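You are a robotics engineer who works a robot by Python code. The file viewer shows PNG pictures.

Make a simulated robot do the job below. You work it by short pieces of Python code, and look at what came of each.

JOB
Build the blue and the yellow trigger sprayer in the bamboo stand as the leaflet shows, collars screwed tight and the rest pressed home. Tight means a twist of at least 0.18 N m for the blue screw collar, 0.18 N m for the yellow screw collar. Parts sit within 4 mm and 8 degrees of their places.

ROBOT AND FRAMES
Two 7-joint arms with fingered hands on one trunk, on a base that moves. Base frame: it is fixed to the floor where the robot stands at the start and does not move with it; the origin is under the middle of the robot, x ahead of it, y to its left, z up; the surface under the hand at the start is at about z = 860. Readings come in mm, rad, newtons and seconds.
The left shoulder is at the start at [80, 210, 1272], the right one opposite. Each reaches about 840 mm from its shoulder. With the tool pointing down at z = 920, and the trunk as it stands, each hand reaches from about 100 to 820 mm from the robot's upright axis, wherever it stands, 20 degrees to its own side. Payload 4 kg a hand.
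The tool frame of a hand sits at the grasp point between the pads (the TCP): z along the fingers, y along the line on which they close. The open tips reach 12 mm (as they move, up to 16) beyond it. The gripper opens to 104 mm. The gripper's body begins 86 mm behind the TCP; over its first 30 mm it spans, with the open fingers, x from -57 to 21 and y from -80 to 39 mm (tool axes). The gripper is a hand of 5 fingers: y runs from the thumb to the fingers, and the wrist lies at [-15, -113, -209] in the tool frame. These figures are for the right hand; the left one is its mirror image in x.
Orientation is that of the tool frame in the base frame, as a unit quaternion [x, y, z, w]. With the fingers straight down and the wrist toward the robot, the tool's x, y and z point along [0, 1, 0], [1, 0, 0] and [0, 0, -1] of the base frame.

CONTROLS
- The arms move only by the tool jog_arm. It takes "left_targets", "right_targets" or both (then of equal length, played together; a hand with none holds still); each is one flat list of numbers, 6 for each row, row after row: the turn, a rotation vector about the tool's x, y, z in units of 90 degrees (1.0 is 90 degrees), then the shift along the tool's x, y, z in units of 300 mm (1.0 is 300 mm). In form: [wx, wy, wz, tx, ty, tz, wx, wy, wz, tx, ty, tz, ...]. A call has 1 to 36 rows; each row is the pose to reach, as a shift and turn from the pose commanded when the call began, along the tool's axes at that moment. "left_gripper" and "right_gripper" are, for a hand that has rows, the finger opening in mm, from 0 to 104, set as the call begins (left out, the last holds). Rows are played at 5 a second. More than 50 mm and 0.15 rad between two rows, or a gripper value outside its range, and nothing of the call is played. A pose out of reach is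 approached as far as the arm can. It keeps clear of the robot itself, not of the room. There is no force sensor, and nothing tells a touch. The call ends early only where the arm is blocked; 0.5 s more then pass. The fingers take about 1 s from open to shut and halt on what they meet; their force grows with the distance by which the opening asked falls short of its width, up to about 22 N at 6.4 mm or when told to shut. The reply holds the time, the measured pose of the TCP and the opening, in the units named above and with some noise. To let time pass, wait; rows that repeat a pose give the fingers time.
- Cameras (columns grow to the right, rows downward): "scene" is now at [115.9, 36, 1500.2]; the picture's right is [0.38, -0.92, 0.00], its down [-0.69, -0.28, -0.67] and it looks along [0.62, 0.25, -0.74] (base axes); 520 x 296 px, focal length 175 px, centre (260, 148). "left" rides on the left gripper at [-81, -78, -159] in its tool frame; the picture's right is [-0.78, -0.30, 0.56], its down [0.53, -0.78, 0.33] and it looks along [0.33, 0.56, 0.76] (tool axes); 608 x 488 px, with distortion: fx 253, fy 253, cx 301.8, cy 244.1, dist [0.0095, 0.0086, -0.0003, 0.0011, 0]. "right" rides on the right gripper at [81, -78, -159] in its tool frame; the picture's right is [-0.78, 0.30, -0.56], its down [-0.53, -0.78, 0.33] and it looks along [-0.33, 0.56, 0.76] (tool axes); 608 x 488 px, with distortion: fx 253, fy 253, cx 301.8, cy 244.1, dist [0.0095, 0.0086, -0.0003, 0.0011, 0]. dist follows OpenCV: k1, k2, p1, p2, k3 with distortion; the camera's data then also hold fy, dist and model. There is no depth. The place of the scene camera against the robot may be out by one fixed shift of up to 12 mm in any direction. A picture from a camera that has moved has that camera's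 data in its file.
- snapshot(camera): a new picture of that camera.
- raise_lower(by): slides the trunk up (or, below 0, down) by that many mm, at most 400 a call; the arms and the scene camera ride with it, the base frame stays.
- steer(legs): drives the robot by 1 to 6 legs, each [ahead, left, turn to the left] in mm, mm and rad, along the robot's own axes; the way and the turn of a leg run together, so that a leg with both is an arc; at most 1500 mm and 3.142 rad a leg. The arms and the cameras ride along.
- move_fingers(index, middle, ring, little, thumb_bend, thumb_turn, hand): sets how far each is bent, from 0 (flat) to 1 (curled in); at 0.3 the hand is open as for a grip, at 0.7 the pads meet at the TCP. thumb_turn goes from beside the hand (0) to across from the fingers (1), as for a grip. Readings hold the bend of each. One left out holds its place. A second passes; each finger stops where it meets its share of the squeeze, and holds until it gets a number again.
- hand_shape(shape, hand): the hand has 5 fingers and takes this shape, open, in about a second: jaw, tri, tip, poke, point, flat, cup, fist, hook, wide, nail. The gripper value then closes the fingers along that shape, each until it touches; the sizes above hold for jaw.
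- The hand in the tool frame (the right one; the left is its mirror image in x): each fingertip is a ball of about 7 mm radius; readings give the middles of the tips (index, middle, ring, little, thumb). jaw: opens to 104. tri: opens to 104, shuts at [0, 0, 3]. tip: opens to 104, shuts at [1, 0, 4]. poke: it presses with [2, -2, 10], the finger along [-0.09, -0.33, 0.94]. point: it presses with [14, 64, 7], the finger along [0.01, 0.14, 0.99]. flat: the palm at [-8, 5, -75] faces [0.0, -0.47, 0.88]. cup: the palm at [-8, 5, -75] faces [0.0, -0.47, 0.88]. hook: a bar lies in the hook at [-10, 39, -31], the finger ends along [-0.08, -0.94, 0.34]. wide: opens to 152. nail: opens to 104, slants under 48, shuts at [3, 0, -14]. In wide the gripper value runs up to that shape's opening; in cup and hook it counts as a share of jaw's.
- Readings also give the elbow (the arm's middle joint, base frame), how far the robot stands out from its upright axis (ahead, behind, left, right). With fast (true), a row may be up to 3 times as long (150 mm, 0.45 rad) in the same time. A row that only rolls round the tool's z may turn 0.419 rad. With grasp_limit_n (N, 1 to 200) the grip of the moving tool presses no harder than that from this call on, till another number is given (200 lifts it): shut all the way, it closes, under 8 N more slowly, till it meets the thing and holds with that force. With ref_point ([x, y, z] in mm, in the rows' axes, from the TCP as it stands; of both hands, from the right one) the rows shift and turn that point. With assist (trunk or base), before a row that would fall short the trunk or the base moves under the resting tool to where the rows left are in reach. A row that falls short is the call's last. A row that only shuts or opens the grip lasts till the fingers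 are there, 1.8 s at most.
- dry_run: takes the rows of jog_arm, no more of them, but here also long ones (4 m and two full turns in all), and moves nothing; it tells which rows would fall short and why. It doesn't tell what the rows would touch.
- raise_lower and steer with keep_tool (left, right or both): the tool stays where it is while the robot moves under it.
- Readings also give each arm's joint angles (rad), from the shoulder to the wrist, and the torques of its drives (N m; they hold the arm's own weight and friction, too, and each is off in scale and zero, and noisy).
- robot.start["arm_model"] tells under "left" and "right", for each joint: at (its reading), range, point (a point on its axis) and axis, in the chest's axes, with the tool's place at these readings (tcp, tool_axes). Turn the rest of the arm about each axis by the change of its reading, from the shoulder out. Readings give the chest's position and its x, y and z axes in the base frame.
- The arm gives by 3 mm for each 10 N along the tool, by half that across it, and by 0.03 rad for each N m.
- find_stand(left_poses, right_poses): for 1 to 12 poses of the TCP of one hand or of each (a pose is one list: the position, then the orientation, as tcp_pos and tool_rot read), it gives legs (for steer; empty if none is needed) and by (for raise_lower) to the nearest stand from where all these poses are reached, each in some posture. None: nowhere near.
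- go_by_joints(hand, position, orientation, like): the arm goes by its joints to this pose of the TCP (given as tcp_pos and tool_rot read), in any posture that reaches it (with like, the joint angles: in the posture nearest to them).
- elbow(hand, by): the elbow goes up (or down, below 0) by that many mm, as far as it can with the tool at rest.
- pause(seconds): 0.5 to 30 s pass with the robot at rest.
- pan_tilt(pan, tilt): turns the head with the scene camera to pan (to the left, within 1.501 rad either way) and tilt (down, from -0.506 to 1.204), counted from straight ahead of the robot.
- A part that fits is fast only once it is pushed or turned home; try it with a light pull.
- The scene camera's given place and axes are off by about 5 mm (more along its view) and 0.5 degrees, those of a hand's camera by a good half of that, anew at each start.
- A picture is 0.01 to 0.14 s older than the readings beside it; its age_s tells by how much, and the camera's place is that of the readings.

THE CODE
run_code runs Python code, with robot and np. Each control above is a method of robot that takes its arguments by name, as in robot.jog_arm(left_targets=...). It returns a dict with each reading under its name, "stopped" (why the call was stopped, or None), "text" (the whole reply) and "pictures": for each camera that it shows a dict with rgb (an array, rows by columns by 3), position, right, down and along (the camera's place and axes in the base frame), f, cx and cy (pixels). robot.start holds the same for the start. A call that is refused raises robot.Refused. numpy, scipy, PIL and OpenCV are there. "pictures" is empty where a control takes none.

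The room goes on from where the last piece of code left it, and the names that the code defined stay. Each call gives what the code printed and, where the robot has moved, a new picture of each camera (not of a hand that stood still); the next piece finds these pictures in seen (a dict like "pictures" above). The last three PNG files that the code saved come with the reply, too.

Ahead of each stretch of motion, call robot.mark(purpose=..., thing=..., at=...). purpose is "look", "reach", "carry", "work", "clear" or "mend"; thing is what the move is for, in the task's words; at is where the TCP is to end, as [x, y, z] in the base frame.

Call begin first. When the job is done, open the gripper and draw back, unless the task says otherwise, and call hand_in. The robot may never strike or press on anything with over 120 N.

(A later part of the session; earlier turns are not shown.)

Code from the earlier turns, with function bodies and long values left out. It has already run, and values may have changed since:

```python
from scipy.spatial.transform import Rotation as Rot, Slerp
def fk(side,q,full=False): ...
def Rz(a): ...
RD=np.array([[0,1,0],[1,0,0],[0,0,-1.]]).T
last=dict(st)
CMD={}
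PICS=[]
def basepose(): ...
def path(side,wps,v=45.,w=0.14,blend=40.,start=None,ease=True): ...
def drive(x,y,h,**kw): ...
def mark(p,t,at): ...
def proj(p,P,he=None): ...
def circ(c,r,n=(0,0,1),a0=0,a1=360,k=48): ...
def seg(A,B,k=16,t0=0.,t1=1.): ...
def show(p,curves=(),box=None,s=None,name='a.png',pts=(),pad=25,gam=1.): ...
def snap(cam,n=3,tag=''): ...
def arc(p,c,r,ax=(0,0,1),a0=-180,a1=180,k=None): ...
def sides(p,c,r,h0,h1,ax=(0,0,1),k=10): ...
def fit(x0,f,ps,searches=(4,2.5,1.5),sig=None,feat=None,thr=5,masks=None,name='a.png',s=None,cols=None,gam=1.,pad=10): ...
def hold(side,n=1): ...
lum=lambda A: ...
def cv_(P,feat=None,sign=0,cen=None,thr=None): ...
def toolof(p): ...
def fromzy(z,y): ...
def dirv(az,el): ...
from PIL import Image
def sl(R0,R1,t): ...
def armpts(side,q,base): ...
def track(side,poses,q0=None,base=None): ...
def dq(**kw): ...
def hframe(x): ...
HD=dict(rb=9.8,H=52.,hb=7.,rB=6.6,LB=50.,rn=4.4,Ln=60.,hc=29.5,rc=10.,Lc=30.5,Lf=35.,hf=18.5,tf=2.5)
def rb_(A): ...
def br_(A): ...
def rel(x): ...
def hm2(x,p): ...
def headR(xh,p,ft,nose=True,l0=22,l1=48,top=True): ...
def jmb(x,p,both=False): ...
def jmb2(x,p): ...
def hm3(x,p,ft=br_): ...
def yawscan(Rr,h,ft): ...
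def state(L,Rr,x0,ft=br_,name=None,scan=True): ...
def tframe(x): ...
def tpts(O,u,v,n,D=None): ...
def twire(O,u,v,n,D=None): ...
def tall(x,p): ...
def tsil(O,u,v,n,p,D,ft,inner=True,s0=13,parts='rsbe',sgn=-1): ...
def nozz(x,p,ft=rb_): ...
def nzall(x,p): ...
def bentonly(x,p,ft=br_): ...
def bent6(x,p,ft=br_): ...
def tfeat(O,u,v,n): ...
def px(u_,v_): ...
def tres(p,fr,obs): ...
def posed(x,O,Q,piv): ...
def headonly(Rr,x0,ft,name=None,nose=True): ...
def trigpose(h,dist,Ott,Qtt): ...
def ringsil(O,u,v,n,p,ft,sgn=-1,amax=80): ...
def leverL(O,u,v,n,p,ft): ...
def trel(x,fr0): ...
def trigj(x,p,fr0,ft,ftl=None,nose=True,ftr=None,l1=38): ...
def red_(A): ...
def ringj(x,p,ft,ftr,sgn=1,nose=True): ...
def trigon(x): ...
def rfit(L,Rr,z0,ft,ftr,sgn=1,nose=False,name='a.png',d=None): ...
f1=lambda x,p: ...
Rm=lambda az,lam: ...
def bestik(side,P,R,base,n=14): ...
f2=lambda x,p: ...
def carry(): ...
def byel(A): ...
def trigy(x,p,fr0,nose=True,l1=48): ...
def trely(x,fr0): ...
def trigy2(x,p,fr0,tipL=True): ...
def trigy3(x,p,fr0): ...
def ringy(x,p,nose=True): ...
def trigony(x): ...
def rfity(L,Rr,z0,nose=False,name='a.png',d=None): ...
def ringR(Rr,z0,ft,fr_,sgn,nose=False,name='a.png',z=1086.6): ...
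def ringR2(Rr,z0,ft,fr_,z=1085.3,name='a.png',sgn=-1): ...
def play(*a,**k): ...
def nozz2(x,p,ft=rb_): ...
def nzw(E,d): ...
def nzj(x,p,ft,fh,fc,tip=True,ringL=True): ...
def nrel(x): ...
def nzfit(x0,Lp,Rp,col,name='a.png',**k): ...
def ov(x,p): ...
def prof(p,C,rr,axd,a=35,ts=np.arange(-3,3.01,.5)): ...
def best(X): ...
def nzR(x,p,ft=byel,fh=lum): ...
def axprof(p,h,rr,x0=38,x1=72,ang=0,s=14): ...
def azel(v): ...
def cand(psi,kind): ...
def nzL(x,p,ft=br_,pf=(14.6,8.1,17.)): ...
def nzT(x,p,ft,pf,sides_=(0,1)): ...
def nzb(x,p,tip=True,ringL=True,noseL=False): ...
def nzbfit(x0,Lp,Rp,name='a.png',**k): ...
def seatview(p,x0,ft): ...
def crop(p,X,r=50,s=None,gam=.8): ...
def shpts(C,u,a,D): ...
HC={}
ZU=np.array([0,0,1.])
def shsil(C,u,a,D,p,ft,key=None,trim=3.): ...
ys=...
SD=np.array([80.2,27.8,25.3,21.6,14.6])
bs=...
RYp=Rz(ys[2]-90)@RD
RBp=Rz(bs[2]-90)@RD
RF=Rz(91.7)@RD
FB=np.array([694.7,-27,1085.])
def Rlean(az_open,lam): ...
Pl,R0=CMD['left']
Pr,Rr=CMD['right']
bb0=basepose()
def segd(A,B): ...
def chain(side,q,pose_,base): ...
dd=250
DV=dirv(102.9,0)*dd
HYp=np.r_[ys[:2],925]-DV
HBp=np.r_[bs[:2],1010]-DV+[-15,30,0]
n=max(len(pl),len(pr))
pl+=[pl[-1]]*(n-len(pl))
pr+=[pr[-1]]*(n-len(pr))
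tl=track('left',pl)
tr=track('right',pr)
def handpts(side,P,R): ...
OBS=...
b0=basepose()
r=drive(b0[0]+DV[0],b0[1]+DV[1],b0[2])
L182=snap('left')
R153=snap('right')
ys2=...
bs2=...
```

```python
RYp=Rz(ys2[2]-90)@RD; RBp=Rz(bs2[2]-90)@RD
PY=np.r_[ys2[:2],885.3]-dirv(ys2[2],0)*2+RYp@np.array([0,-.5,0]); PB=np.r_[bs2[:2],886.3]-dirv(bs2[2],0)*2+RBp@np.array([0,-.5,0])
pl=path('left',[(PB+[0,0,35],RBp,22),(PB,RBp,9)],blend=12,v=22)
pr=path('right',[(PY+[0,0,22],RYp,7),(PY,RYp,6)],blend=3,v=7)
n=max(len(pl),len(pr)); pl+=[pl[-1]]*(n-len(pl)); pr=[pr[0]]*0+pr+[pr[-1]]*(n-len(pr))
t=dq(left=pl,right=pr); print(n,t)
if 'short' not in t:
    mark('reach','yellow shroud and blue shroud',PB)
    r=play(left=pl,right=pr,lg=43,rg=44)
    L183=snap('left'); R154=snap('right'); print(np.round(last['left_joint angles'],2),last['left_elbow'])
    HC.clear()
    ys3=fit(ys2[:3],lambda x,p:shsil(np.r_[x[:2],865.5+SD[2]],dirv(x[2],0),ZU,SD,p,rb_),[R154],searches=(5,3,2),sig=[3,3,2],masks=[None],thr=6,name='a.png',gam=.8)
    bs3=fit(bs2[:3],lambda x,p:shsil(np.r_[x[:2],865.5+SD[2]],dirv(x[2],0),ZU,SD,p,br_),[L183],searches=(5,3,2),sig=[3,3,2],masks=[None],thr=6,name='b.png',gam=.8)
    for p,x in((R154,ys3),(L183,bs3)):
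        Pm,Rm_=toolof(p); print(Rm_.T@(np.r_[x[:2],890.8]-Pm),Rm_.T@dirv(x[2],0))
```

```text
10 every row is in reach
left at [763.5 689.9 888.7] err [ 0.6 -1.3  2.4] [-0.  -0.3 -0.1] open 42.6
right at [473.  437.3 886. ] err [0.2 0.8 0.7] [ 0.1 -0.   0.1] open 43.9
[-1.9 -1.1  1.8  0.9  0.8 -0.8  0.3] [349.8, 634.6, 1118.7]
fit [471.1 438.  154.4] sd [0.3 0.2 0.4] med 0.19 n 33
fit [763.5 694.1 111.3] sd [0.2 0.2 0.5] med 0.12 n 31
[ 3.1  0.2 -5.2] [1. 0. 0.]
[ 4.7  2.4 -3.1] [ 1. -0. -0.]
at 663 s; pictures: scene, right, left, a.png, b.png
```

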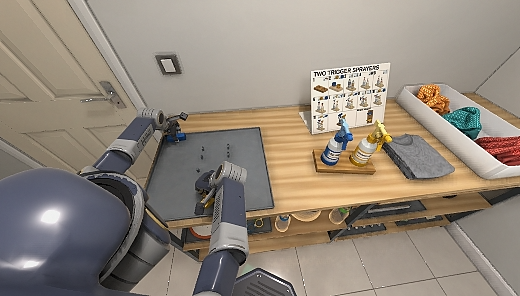

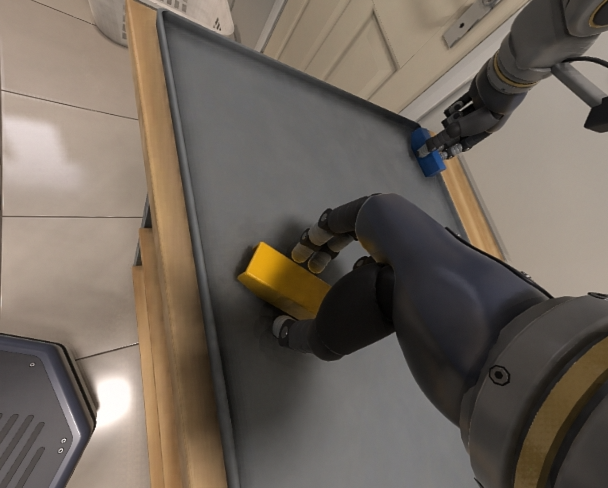

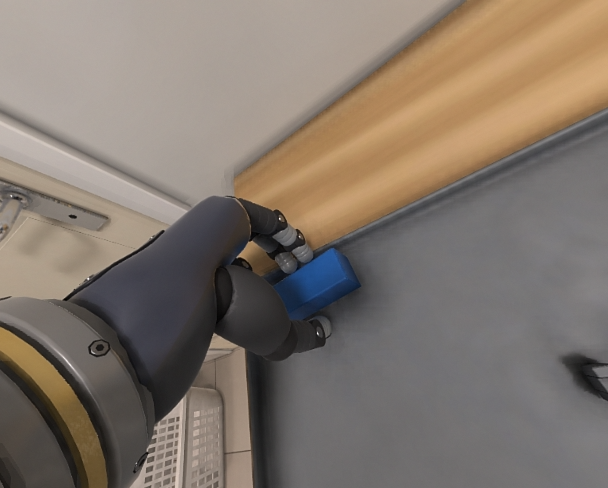

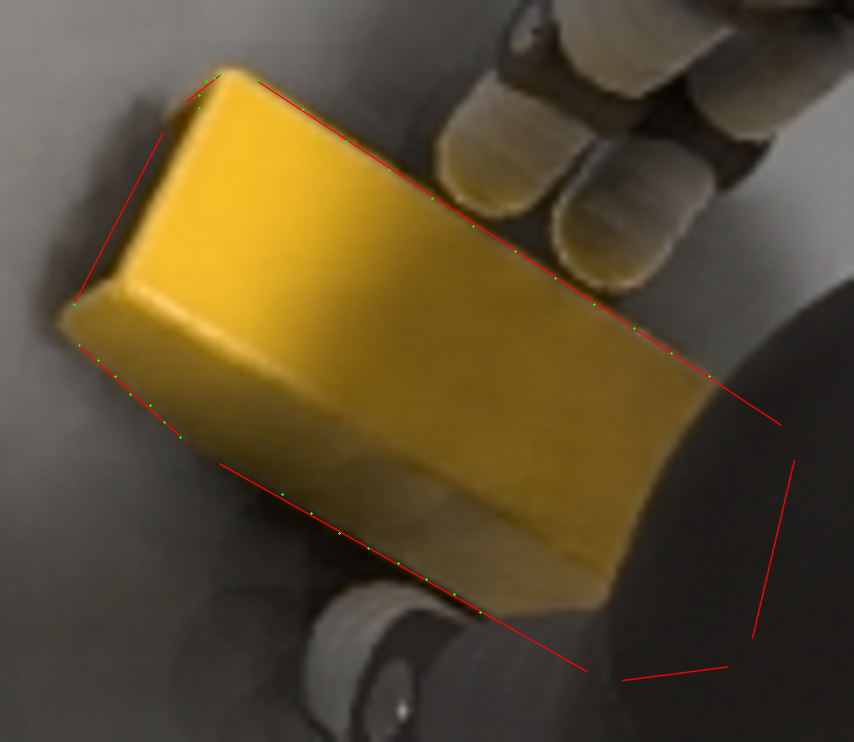

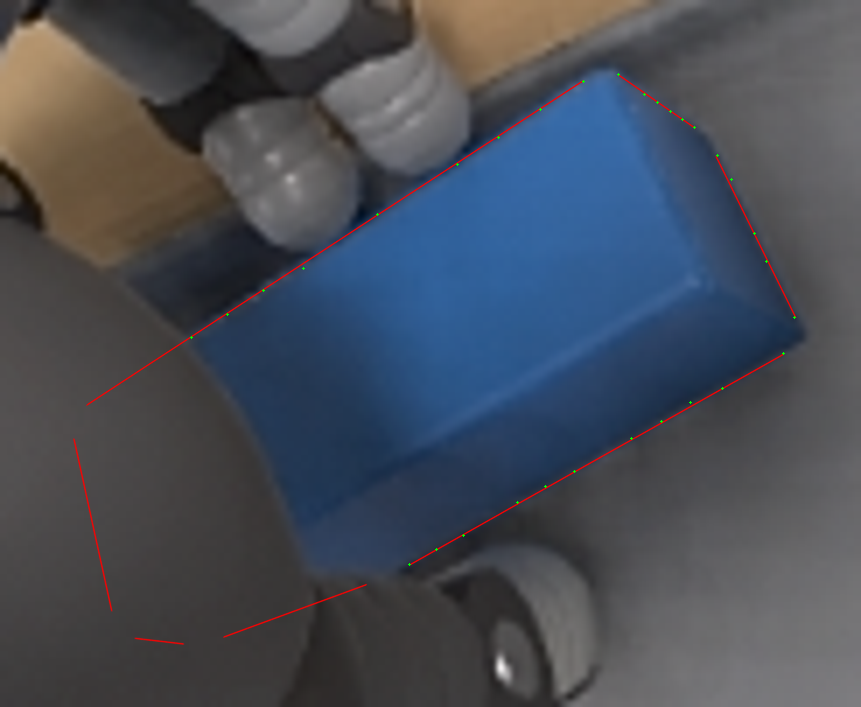

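```python
Pl,Rl=CMD['left']; Pr,Rr=CMD['right']
r=play(left=[(Pl+Rl@np.array([2,2.,2.2]),Rl)],right=[(Pr,Rr)])
r=play(left=hold('left',1),right=hold('right',1),lg=0,rg=0,grasp_limit_n=200)
L184=snap('left'); R155=snap('right')
def shT(x,p,ft):
    "shroud in tool: top centre xyz, rotvec deg"
    Pm,Rm_=toolof(p); Q=Rm_@Rot.from_rotvec(np.radians(x[3:6])).as_matrix()
    return shsil(Pm+Rm_@np.array(x[:3]),Q[:,0],-Q[:,2],SD,p,ft,key='T')
HC.clear()
gy=fit([3.1,0,-5.2,0,0,0],lambda x,p:shT(x,p,rb_),[R155],searches=(5,3,2),sig=[2,2,.7,3,2,3],masks=[None],thr=6,name='a.png',gam=.8)
gb=fit([2.7,0.5,-5.,0,0,0],lambda x,p:shT(x,p,br_),[L184],searches=(5,3,2),sig=[2,2,.7,3,2,3],masks=[None],thr=6,name='b.png',gam=.8)
```

```text
left at [765.3 691.6 888.2] err [ 1.3 -2.2  4.1] [-0.2 -0.7 -0.1] open 42.7
right at [473.4 437.5 886. ] err [0.6 1.  0.7] [ 0.1 -0.   0.1] open 43.9
left at [764.4 691.4 882.1] err [ 0.4 -2.4 -2. ] [-0.1 -0.2 -0.1] open 21.1
right at [474.8 437.4 884.5] err [ 2.   0.9 -0.8] [ 0.1 -0.   0.2] open 21.5
fit [ 2.2 -0.  -7.1  0.2  0.4 -1.1] sd [0.7 1.3 1.9 2.1 2.1 1.3] med 0.16 n 25
fit [ 3.9  1.5 -5.2  0.4 -1.4 -0.7] sd [0.5 0.8 0.9 1.7 1.7 1.1] med 0.1 n 30
at 666 s; pictures: scene, right, left, a.png, b.png
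```

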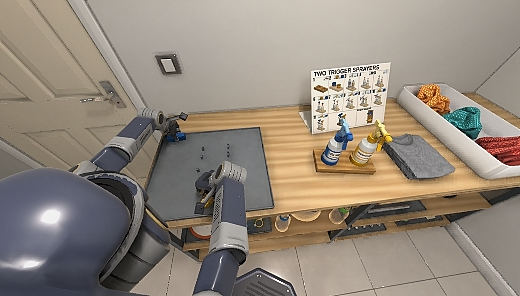

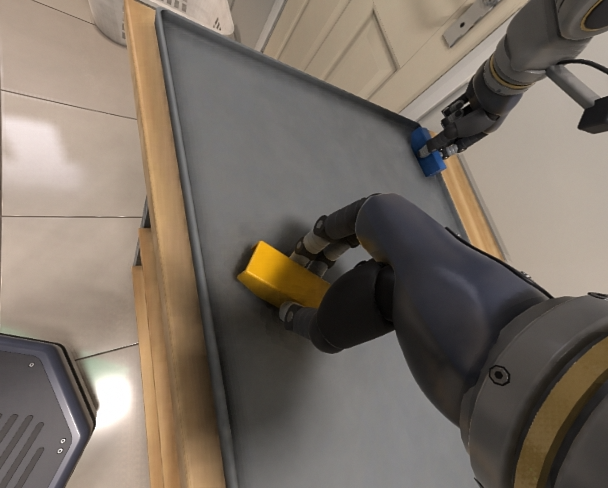

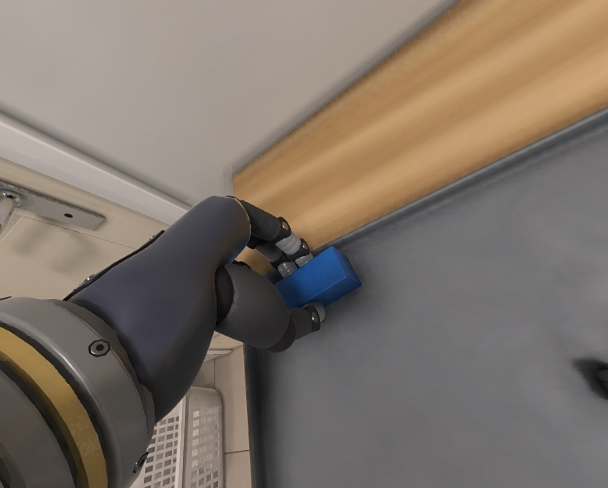

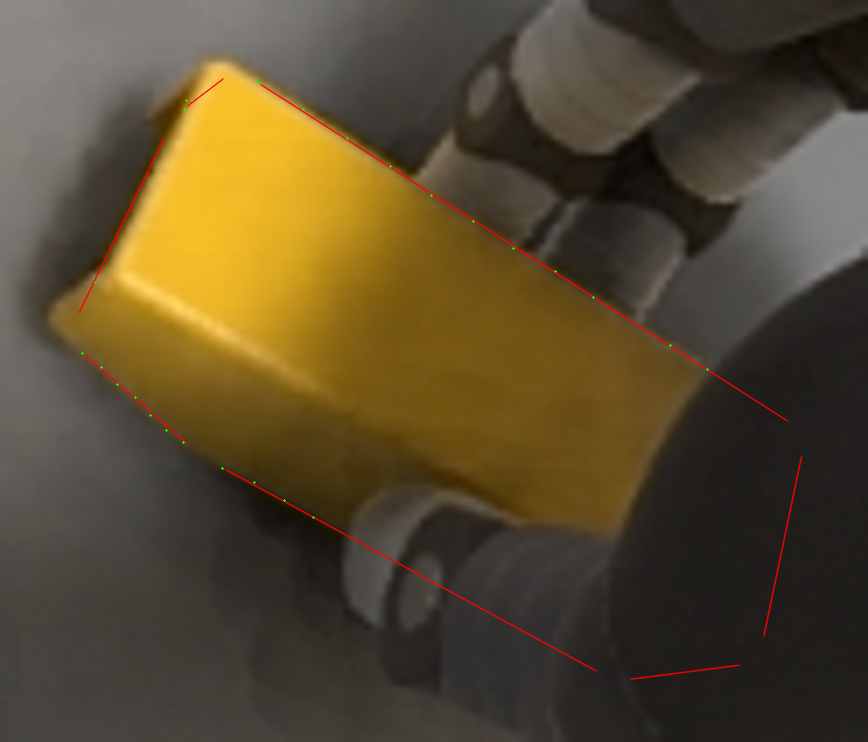

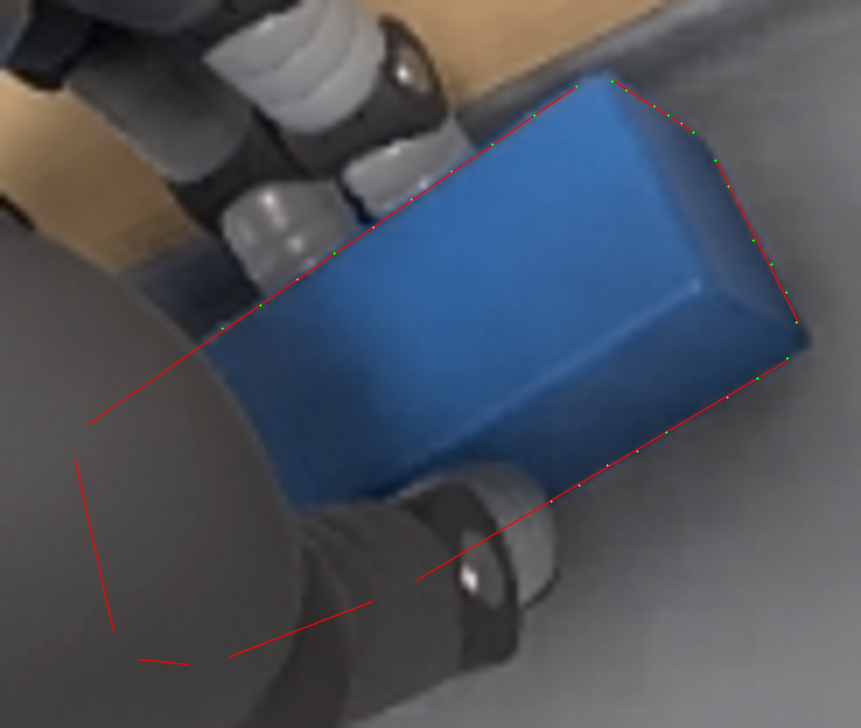

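```python
b1=basepose(); BF=np.array([165,-121.]); DV2=np.r_[BF-np.array(b1[:2]),0]; print(DV2)
Pl,Rl=CMD['left']; Pr,Rr=CMD['right']
WL=np.array([650,130,1135.])-DV2; RW=Rz(65)@RD
HY=np.array([700,-149.3,1133.])-DV2
pl=path('left',[(Pl+[0,0,35],Rl,12),(Pl*.6+WL*.4+[0,0,50],sl(Rl,RW,.35)),(WL,RW)],v=40,blend=25)
pr=path('right',[(Pr+[0,0,35],Rr,12),(Pr*.6+HY*.4+[0,0,50],sl(Rr,RF,.4)),(HY,RF)],v=40,blend=25)
n=max(len(pl),len(pr)); pl+=[pl[-1]]*(n-len(pl)); pr+=[pr[-1]]*(n-len(pr))
print(n,dq(left=pl,right=pr))
ext=path('left',[(FB-DV2+[0,0,48],RF),(FB-DV2,RF,15)],start=pl[-1],v=35)
aw=path('right',[(HY+[-60,-200,30],RF)],start=pr[-1],v=45); aw=(aw+[aw[-1]]*20)[:len(ext)]
print(dq(left=pl+ext,right=pr+aw))
```

```text
[  76.  -342.9    0. ]
14 left hand would fall short: row 11, 12, 13, 14 (row 11: joint 1, 2 at its end (1 is at the shoulder); short by 19.0 mm and 0.052 rad; the last pose is in reach with the trunk moved by -50.0 mm; with assist the robot looks for a place from which the rows are in reach)
left hand would fall short: row 11, 12, 13, 14, 15, 16, 17, 18, 19, 20, 21, 22, 23 (row 11: joint 1, 2 at its end (1 is at the shoulder); short by 19.0 mm and 0.052 rad; another posture of the arm reaches the last pose; with assist the robot looks for a place from which the rows are in reach)
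at 666 s; pictures: scene
```

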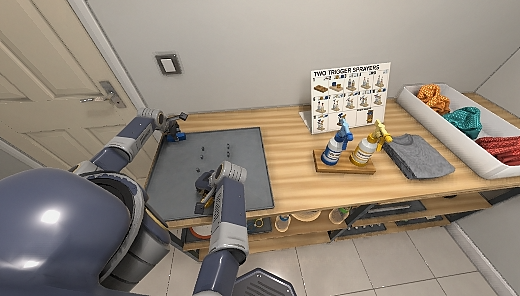

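```python
bF=(BF[0],BF[1],b1[2],b1[3])
mL,qP=bestik('left',FB+[0,0,20],RF,bF,n=14); print(mL,np.round(qP,2))
qP=np.array([-0.9,1.6,1.5,1.4,-2.3,-1.5,1.4])
back=path('left',[(WL+DV2,RW)],start=(FB+[0,0,48],RF),v=30)
tb=track('left',[(FB+[0,0,48],RF)]+back,q0=qP,base=bF); qW=tb[-1][0]; print(np.round(tb[0][0],2),np.round(qW,2),np.abs(tb[-1][1]).max())
LM=np.array([660,640,1010.]); RM=Rz(25)@RD
p1=path('left',[(Pl+[0,0,35],Rl,12),(LM,RM)],v=35,blend=20)
t1=track('left',p1); q1=t1[-1][0]; print(np.round(q1,2),np.abs(t1[-1][1]).max())
def fkw(side,q,base):
    x,y,h,cz=base; p,R=fk(side,q)[:2]; return Rz(h)@(p+[5,2.6,0])+[x,y,cz],Rz(h)@R
qRh=track('right',pr)[-1][0]
for t in np.linspace(0,1,11):
    q=q1+(qW-q1)*t; P,R=fkw('left',q,b1); A=armpts('left',q,b1)
    print(round(t,1),np.round(P),'z',np.round(azel(R[:,2])),'elbow',np.round(A[3]),'wrist',np.round(A[5]),int(segd(chain('left',q,(P,R),b1),chain('right',qRh,pr[-1],b1))))
```

```text
0.4695506128128877 [-0.9  1.7  1.5  1.4 -2.3 -1.5  1.4]
[-0.9  1.7  1.5  1.4 -2.3 -1.6  1.3] [-0.8  2.   1.5  2.  -2.2 -0.9  0.4] 3.074596171675572e-05
[-1.5 -1.1  1.8  1.6  0.8 -1.3  0.6] 1.0079711607855244e-05
0.0 [ 660.  640. 1010.] z [ 23. -90.] elbow [ 270.  668. 1133.] wrist [ 551.  606. 1219.] 271
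0.1 [638. 627. 930.] z [103. -90.] elbow [ 243.  618. 1057.] wrist [ 531.  586. 1139.] 271
0.2 [619. 590. 871.] z [ 34. -89.] elbow [ 222.  546. 1001.] wrist [ 512.  543. 1079.] 271
0.3 [607. 539. 839.] z [ 18. -89.] elbow [210. 458. 970.] wrist [ 500.  485. 1045.] 271
0.4 [605. 483. 836.] z [ 15. -87.] elbow [210. 365. 967.] wrist [ 496.  423. 1039.] 228
0.5 [610. 436. 860.] z [ 16. -86.] elbow [222. 276. 991.] wrist [ 500.  368. 1060.] 175
0.6 [618. 404. 905.] z [ 19. -84.] elbow [ 243.  200. 1042.] wrist [ 509.  327. 1102.] 119
0.7 [623. 393. 964.] z [ 23. -84.] elbow [ 270.  145. 1113.] wrist [ 520.  306. 1160.] 82
0.8 [ 619.  404. 1027.] z [ 28. -85.] elbow [ 297.  116. 1199.] wrist [ 527.  309. 1225.] 84
0.9 [ 603.  432. 1087.] z [ 33. -87.] elbow [ 318.  115. 1291.] wrist [ 525.  334. 1289.] 7
1.0 [ 574.  473. 1135.] z [ 59. -90.] elbow [ 328.  142. 1380.] wrist [ 512.  376. 1344.] 82
at 666 s; pictures: none, as the robot has not moved
```

```python
LM=np.array([640,640,1030.]); RM=Rz(25)@RD
pl=path('left',[(Pl+[0,0,35],Rl,12),(LM,RM,25)],v=25,blend=20)
n=max(len(pl),len(pr)); pl+=[pl[-1]]*(n-len(pl)); pr=pr+[pr[-1]]*(n-len(pr))
t=dq(left=pl,right=pr); print(n,t)
if 'short' not in t:
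    mark('carry','yellow shroud and blue shroud',HY+DV2)
    r=play(left=pl,right=pr)
    print(last['left_elbow'],last['right_elbow'],np.round(last['left_joint angles'],2),np.round(last['right_joint angles'],2))
```

```text
14 every row is in reach
left at [ 639.5  638.3 1029.6] err [-0.5 -1.7 -0.4] [ 0.2  0.  -0.1] open 21.0
right at [ 625.6  193.2 1132.6] err [ 1.6 -0.4 -0.4] [-0.1 -0.  -0.2] open 21.5
[269.6, 643.8, 1095.1] [358.5, 163.1, 1290.4] [-1.5 -1.   2.   1.7  0.7 -1.5  0.5] [-0.8  1.7  1.4  0.7 -0.9 -1.9 -1.7]
at 670 s; pictures: scene, right, left
```

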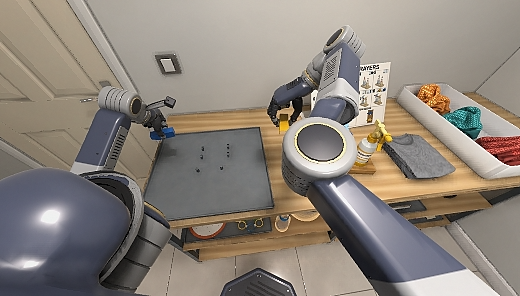

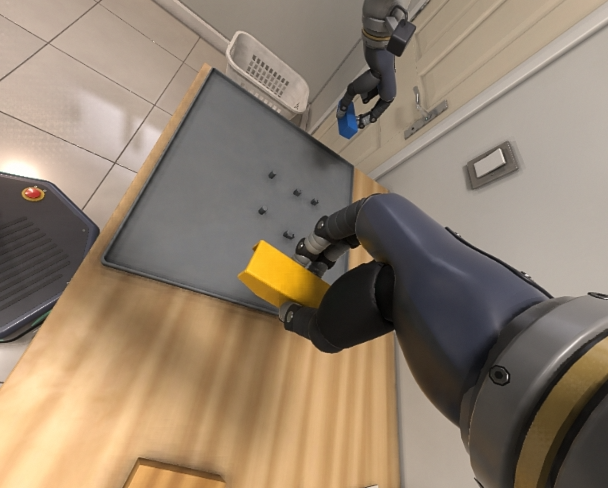

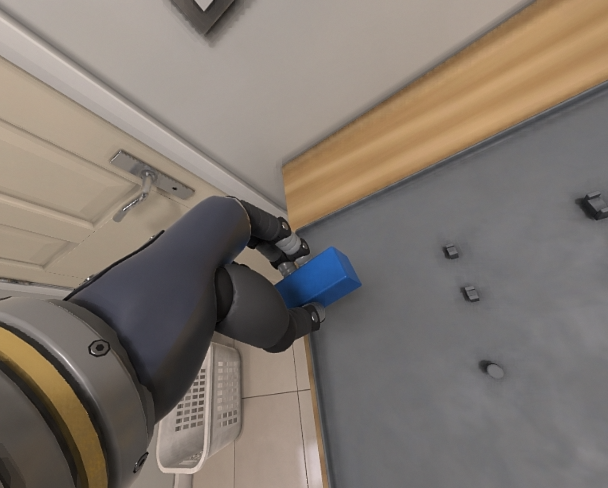

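```python
r=drive(BF[0],BF[1],b1[2]); print(r['stopped'],CMD['right'][0],azel(CMD['right'][1][:,1]),CMD['left'][0])
R156=snap('right'); L185=snap('left')
```

```text
base [ 162.9 -120.6  -16.2 1262.8]
None [ 700.9 -149.1 1131.8] (np.float64(91.60429154980606), np.float64(-0.11296498333475474)) [ 715.9  296.6 1030.1]
at 673 s; pictures: scene, right, left
```

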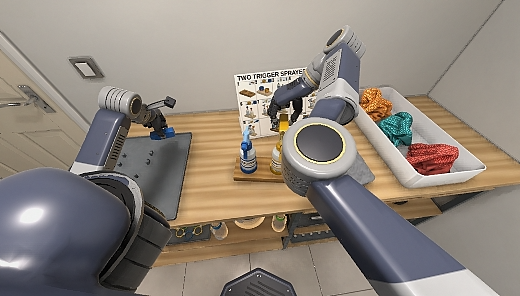

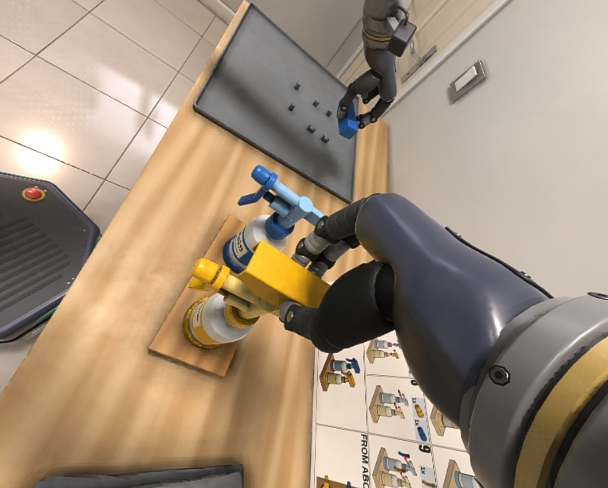

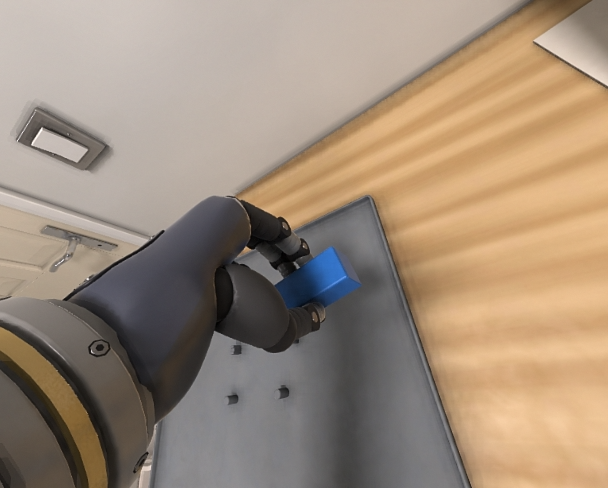

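```python
def shframe(x,p):
    Pm,Rm_=toolof(p); Q=Rm_@Rot.from_rotvec(np.radians(x[3:6])).as_matrix(); return Pm+Rm_@np.array(x[:3]),Q[:,0],-Q[:,2]
def shR(C,u,a,p,ft,far=True,near=True,crease=True,x1=-12):
    "front half of the shroud as the right camera sees it"
    L,W,H,cl,fh=SD; v=np.cross(u,a)  # v: +y of the tool (far side)
    if v@(C-p['position'])<0: v=-v
    X=lambda x,y,z:C+u*x+v*y+a*z; m=X(10,0,-10); o=[]
    if far: o+=[cv_(seg(X(37,W/2-.3,-.3),X(x1,W/2-.3,-.3),16),ft,-1,m),cv_(seg(X(L/2,W/2,-3),X(L/2,W/2,-fh+2),5),ft,-1,m)]
    o+=[cv_(seg(X(L/2-.2,W/2-5,-1.2),X(L/2-.2,-W/2+5,-1.2),8),lum,-1,m)]
    if near: o+=[cv_(seg(X(L/2-2,-W/2,-fh-1),X(L/2-cl+2,-W/2,-H+1),8),ft,-1,m),cv_(seg(X(L/2-cl-1,-W/2,-H),X(6,-W/2,-H),6),ft,-1,m),cv_(seg(X(L/2,-W/2+2.2,-6),X(L/2,-W/2+2.2,-fh+1),5),ft,-1,X(20,-W/2-5,-8))]
    if crease: o+=[cv_(seg(X(36,-W/2+.3,-.6),X(12,-W/2+.3,-.6),10),lum,-1,X(20,0,0))]
    return o
g0=fit([3.5,0,-6,0,0,0],lambda x,p:shR(*shframe(x,p),p,rb_),[R154],searches=(4,2,1.5),sig=[2,2,.5,1,1,1],masks=[None],thr=5,name='a.png',gam=.8)
print([ (p['id'],p['cam']) for p in PICS[-8:]])
gy=fit([3.5,0,-6,0,0,0],lambda x,p:shR(*shframe(x,p),p,rb_),[R155],searches=(4,2,1.5),sig=[2,2,.7,2,2,2],masks=[None],thr=5,name='b.png',gam=.8)
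C,u,a=shframe(gy,R156)
def headwire(h):
    T,e,s,a=hframe(h); B=T-a*HD['hb']; Ct=T-a*51.5
    return [circ(T,10.3,a),circ(B+e*43.6,10.7,e),circ(B+e*50.1,10.7,e),circ(B+e*52,8.8,e),circ(B+e*63.5,8.8,e),circ(B+e*66.5,8,e),circ(Ct,17.5,a),circ(Ct-a*21.3,17.5,a),circ(T-a*28.1+e*31.3,9.6,e)]+list(sides(R156,B,6.5,10,43,e))
def shwire(C,u,a):
    V=shpts(C,u,a,SD); return [V[[0,1,2,3,4,0]],V[[5,6,7,8,9,5]],V[[0,5]],V[[1,6]],V[[4,9]]]
show(R156,headwire([698.8,-149.8,1086,181.7,0,0])+shwire(C,u,a),name='c.png',s=8,gam=.8);
```

```text
fit [ 3.9  0.4 -5.9  0.7 -1.1  0.3] sd [0.3 0.4 0.5 0.9 1.4 0.8] med 0.17 n 45
[(414, 'left'), (415, 'right'), (416, 'left'), (417, 'right'), (418, 'left'), (419, 'right'), (420, 'right'), (421, 'left')]
fit [ 4.5  1.4 -6.1  3.2 -1.6 -0.2] sd [0.3 0.5 0.7 0.9 1.4 0.8] med 0.15 n 40
c.png box (166, 214, 367, 353) scale 8
at 673 s; pictures: a.png, b.png, c.png
```

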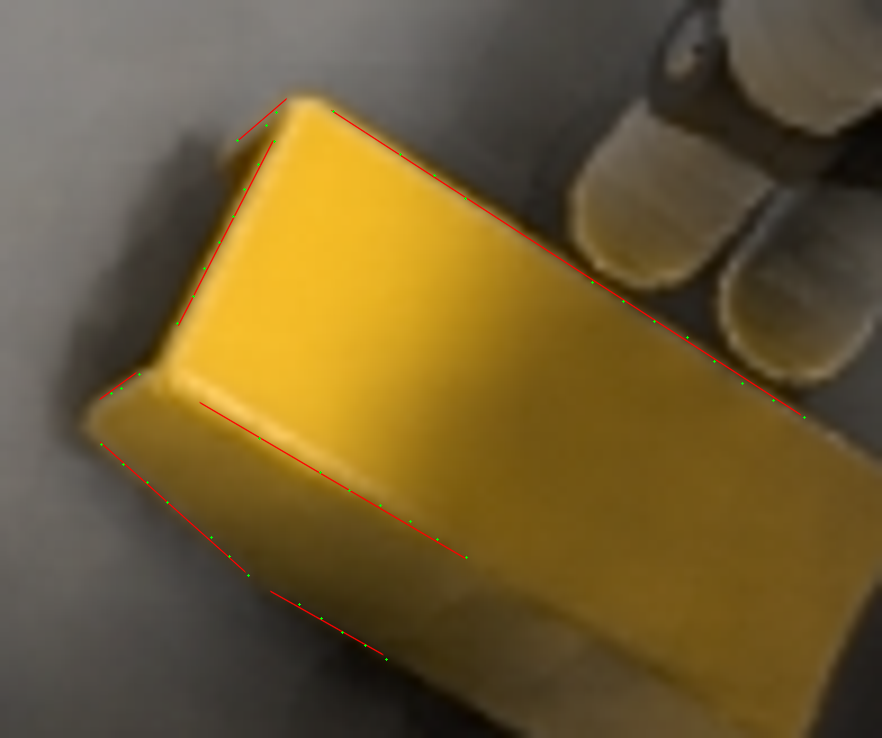

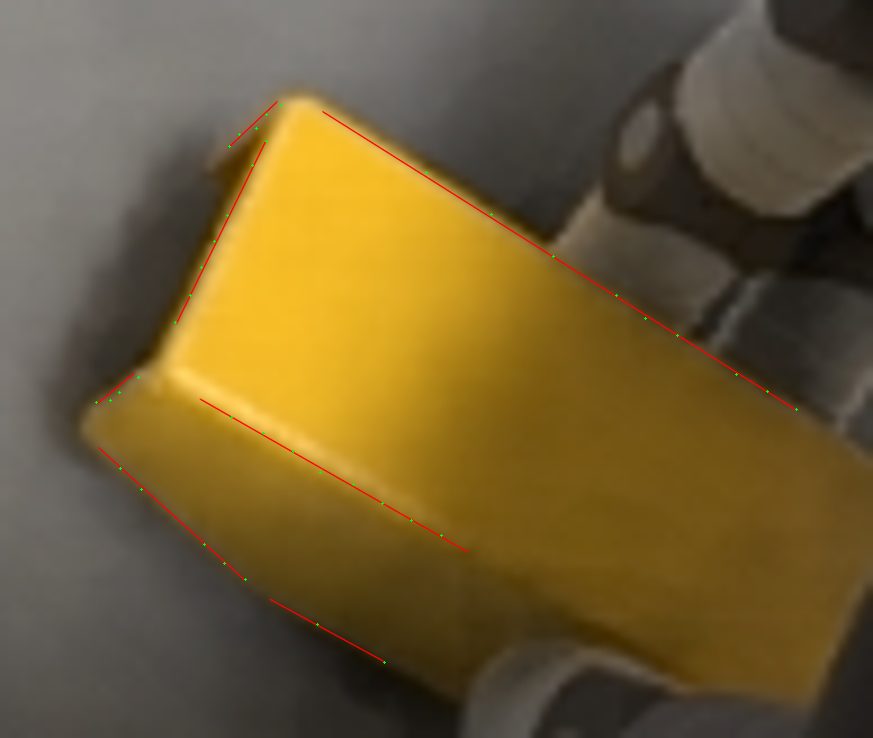

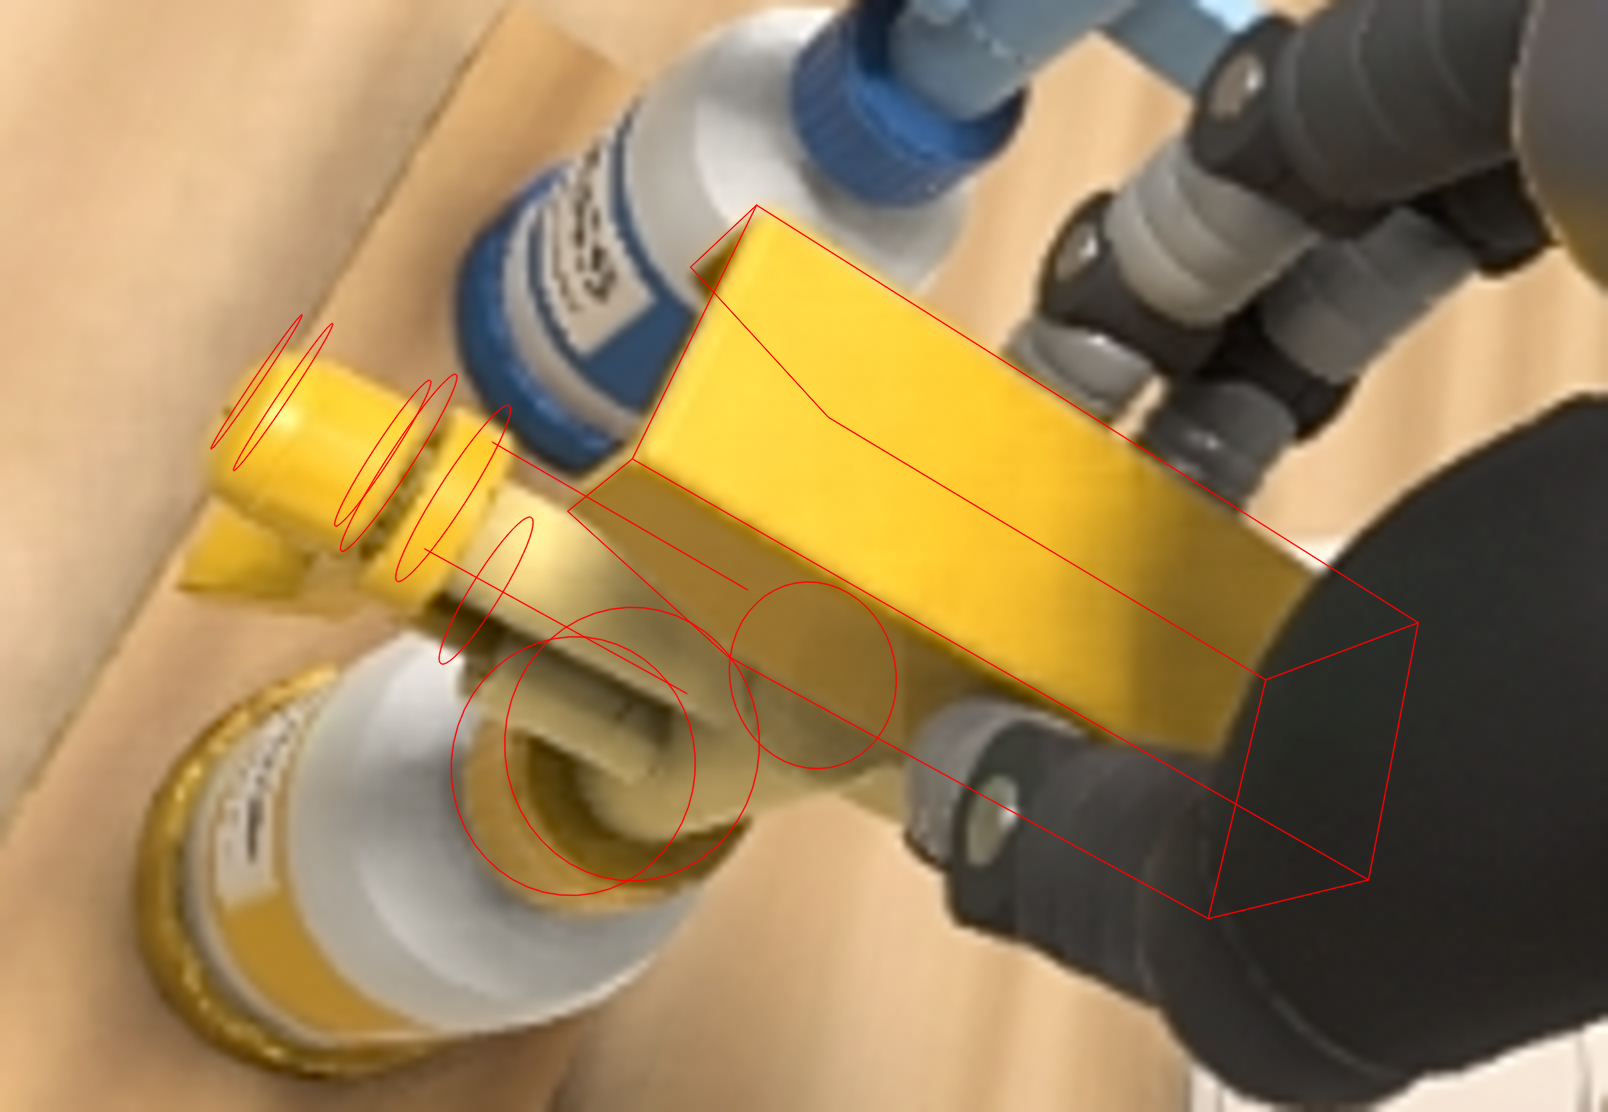

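```python
pp={p['id']:p for p in PICS}; print(R155['id'],R156['id'],[(i,pp[i]['cam'],np.round(pp[i]['position'])) for i in range(414,422) if i in pp])
def hdS(h,p,ft,fl,barrel=(26,42),far=True,col=True):
    "head with nozzle from the right camera; h = x y z yaw"
    T,e,s,a=hframe(np.r_[h[:4],0,0]); B=T-a*HD['hb']; Ct=T-a*51.5; O=B+e*43.6
    sd=sides(p,B,8.8,53.5,62,e,k=8); kf=int(np.linalg.norm(sd[1][0]-p['position'])>np.linalg.norm(sd[0][0]-p['position'])) 
    kf=0 if sd[0][0][1]>sd[1][0][1] else 1
    o=[cv_(sd[kf],ft,-1,B+e*58),cv_(sd[1-kf],lum,0,B+e*58)]
    o+=[cv_(arc(p,O,10.5,e,a0=-70,a1=70),ft,-1,O+e*30) if fl is lum else cv_(arc(p,O,10.5,e,a0=-70,a1=70),lum,1,O+e*30)]
    sr=sides(p,B,10.7,44.6,49.2,e,k=5); o+=[cv_(q,ft,-1,B+e*47) for q in sr]
    if barrel: 
        sb=sides(p,B,6.5,barrel[0],barrel[1],e,k=12); o+=[cv_(sb[1-kf],lum,-1,B+e*35)]
    if col: o+=[cv_(arc(p,Ct-a*21.3,17.3,a,a0=-60,a1=60),ft,-1,Ct-a*10)]
    return o
hy=fit([698.8,-153,1085.5,181.7],lambda x,p:hdS(x,p,byel,lum),[R156],searches=(5,3,1.5),sig=[4,4,1,4],masks=[None],thr=3,name='a.png',gam=.8,s=9)
gy=fit(gy,lambda x,p:shR(*shframe(x,p),p,byel,near=False),[R156],searches=(3,2,1.5),sig=[1,1,.3,1,1,1],masks=[None],thr=5,name='b.png',gam=.8)
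```

```text
419 420 [(414, 'left', array([ 702.,  628., 1169.])), (415, 'right', array([ 364.,  408., 1082.])), (416, 'left', array([ 720.,  585., 1046.])), (417, 'right', array([ 367.,  402., 1045.])), (418, 'left', array([ 721.,  588., 1042.])), (419, 'right', array([ 368.,  402., 1045.])), (420, 'right', array([ 623., -228., 1292.])), (421, 'left', array([ 680.,  189., 1189.]))]
fit [ 701.6 -147.8 1075.3  183.7] sd [0.7 1.1 3.3 0.6] med 0.16 n 56
fit [ 4.3  1.1 -6.1  3.  -2.5  1.2] sd [0.2 0.5 0.3 0.9 1.6 0.9] med 0.1 n 33
at 673 s; pictures: a.png, b.png
```

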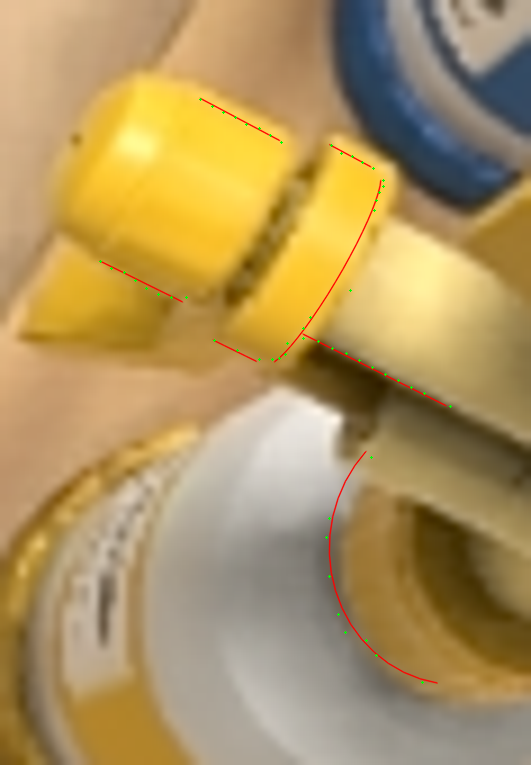

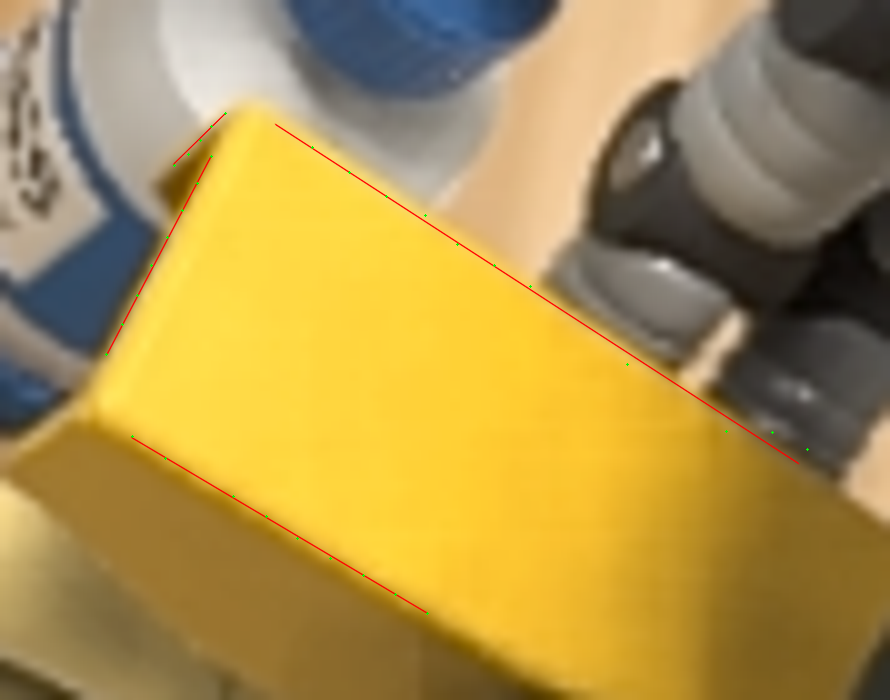

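```python
ZH=1084.3
def hdS(h,p,ft,yel=True,barrel=(26,42),col=True,ringb=True,ringfar=True):
    T,e,s,a=hframe(np.r_[h[:4],0,0]); B=T-a*HD['hb']; Ct=T-a*51.5; O=B+e*43.6
    sd=sides(p,B,8.8,53.5,62,e,k=8); kf=0 if sd[0][0][1]>sd[1][0][1] else 1
    o=[cv_(sd[kf],ft,-1,B+e*58),cv_(sd[1-kf],lum if yel else ft,-1,B+e*58)]
    if ringb: o+=[cv_(arc(p,O,10.4,e,a0=-60,a1=60),ft,-1,O+e*30) if yel else cv_(arc(p,O,10.4,e,a0=-60,a1=60),lum,1,O+e*30)]
    o+=[cv_(arc(p,B+e*50.1,10.4,e,a0=-60,a1=60),lum,-1,B+e*40)]
    H=B+e*68.9; vv=p['position']-H; vv/=np.linalg.norm(vv); o+=[cv_(circ(H,.7,vv,k=8),lum,1,H)]
    sr=sides(p,B,10.7,44.6,49.2,e,k=5); o+=[cv_(sr[1-kf],ft,-1,B+e*47)]+([cv_(sr[kf],ft,-1,B+e*47)] if ringfar else [])
    if barrel: 
        sb=sides(p,B,6.5,barrel[0],barrel[1],e,k=12); o+=[cv_(sb[1-kf],lum,-1,B+e*35)]
    if col: o+=[cv_(arc(p,Ct-a*21.3,17.3,a,a0=-60,a1=60),ft,-1,Ct-a*10)]
    return o
hy=fit([699,-151.5,183],lambda x,p:hdS(np.r_[x[:2],ZH,x[2]],p,byel),[R156],searches=(4,2.5,1.5),sig=[4,4,4],masks=[None],thr=3,name='a.png',gam=.8,s=9)
def shrel(g,h,p):
    C,u,a=shframe(g,p); T,e,s,ah=hframe(np.r_[h[:2],ZH,h[2],0,0]); l=np.cross(ZU,-e); H=np.c_[-e,l,ZU]
    Bm=C-a*22; v=np.cross(a,u)
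    print('shroud top centre rel head top (rear,left,up)',np.round((C-T)@H,1),'bottom',np.round((Bm-T)@H,1),'yaw',round(float(np.degrees(np.arcsin(-u@l))),1),'front up',round(float(np.degrees(np.arcsin(u[2]))),1),'top leans left',round(float(np.degrees(np.arcsin(a@l))),1))
    return C,u,a,T,e,l
shrel(gy,hy,R156);
show(R156,headwire(np.r_[hy[:2],ZH,hy[2],0,0])+shwire(*shframe(gy,R156)),name='c.png',s=7,gam=.8);
```

```text
fit [ 701.  -152.   183.1] sd [0.2 0.4 0.4] med 0.29 n 67
shroud top centre rel head top (rear,left,up) [-3.3  4.1 54.3] bottom [-2.4  2.9 32.4] yaw -2.5 front up -2.4 top leans left 3.2
c.png box (166, 214, 368, 354) scale 7
at 673 s; pictures: a.png, c.png
```

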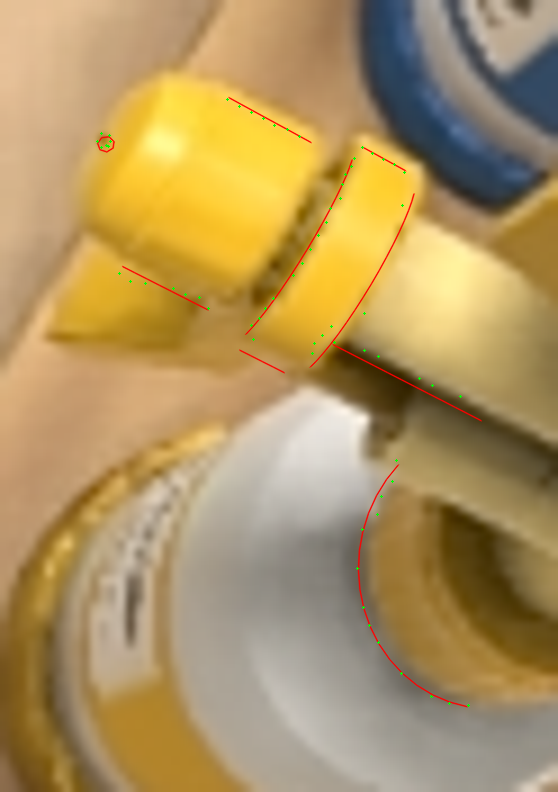

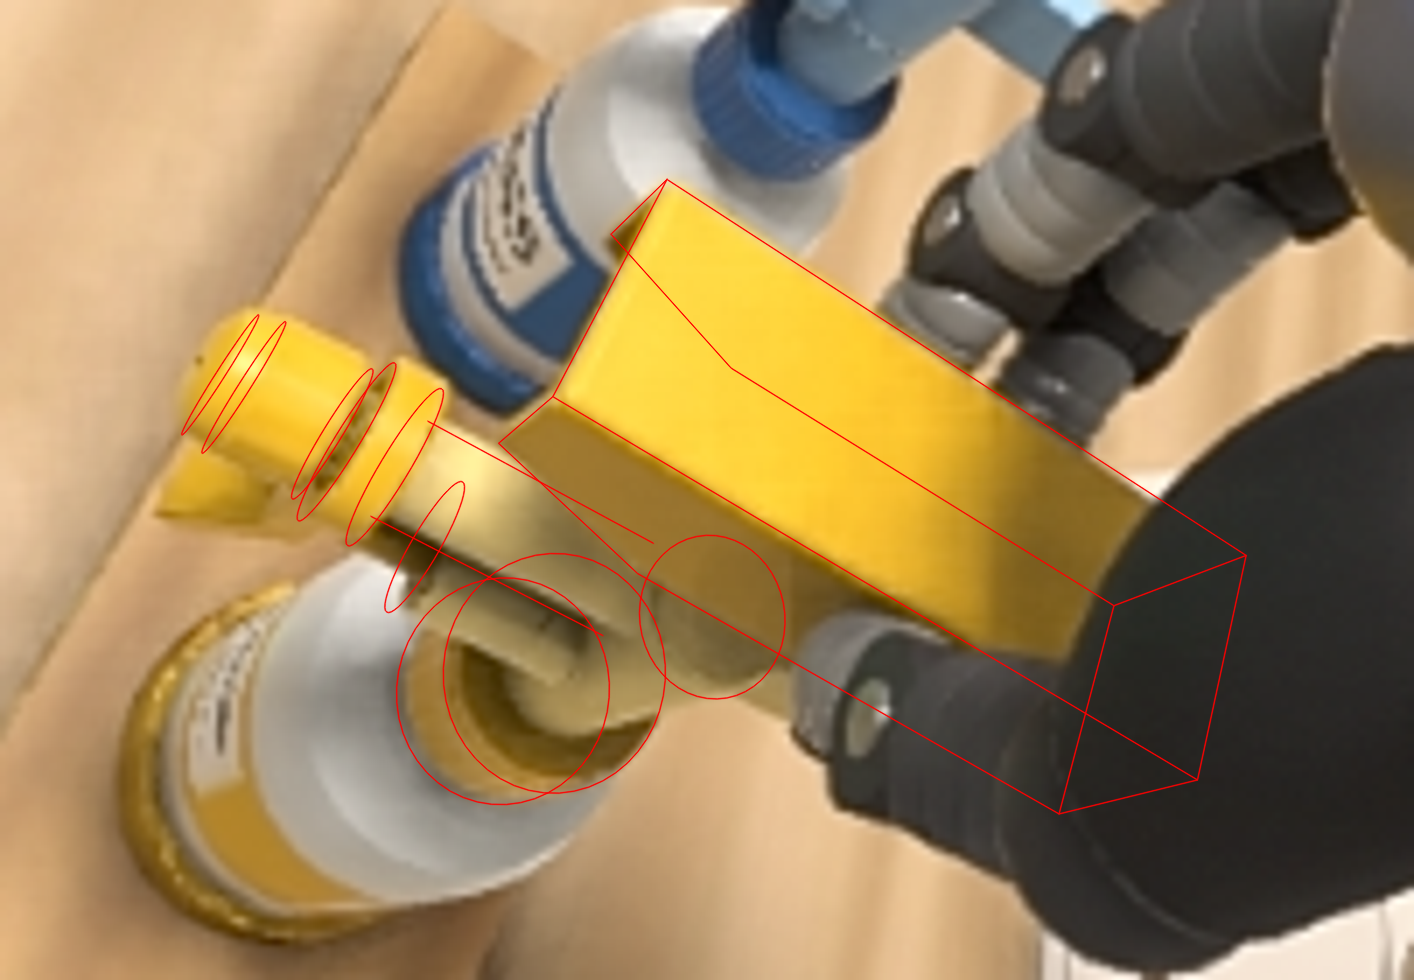

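```python
def hdT(x,p,ft=byel):
    h=np.r_[x[:2],ZH,x[2],0,0]; T,e,s,a=hframe(h); B=T-a*HD['hb']
    o=hdS(h,p,ft,col=False,barrel=(16,42))
    return o+[cv_(arc(p,T,10.0,a,a0=-35,a1=60),lum,0,T)]
hy2=fit([700.7,-150.7,184],hdT,[R156],searches=(2.5,1.5,1.2),sig=[4,4,4],masks=[None],thr=1.5,name='a.png',gam=1.,s=10)
Rr_=snap('right',8)
c=proj(Rr_,[690,-152,1075])[0]; bx=tuple(int(v) for v in np.r_[c-[60,40],c+[45,35]])
im=show(Rr_,[],box=bx,s=12,name=None).astype(float); g=im.mean(-1); g=np.clip((g-70)/(170-70),0,1)*255
Image.fromarray(g.astype(np.uint8)).save('b.png')
shrel(gy,hy2,R156);
```

```text
fit [ 701.  -150.2  185.1] sd [0.2 0.4 0.4] med 0.27 n 62
shroud top centre rel head top (rear,left,up) [-3.2  2.3 54.3] bottom [-2.4  1.1 32.4] yaw -4.5 front up -2.4 top leans left 3.3
at 673 s; pictures: a.png, b.png
```

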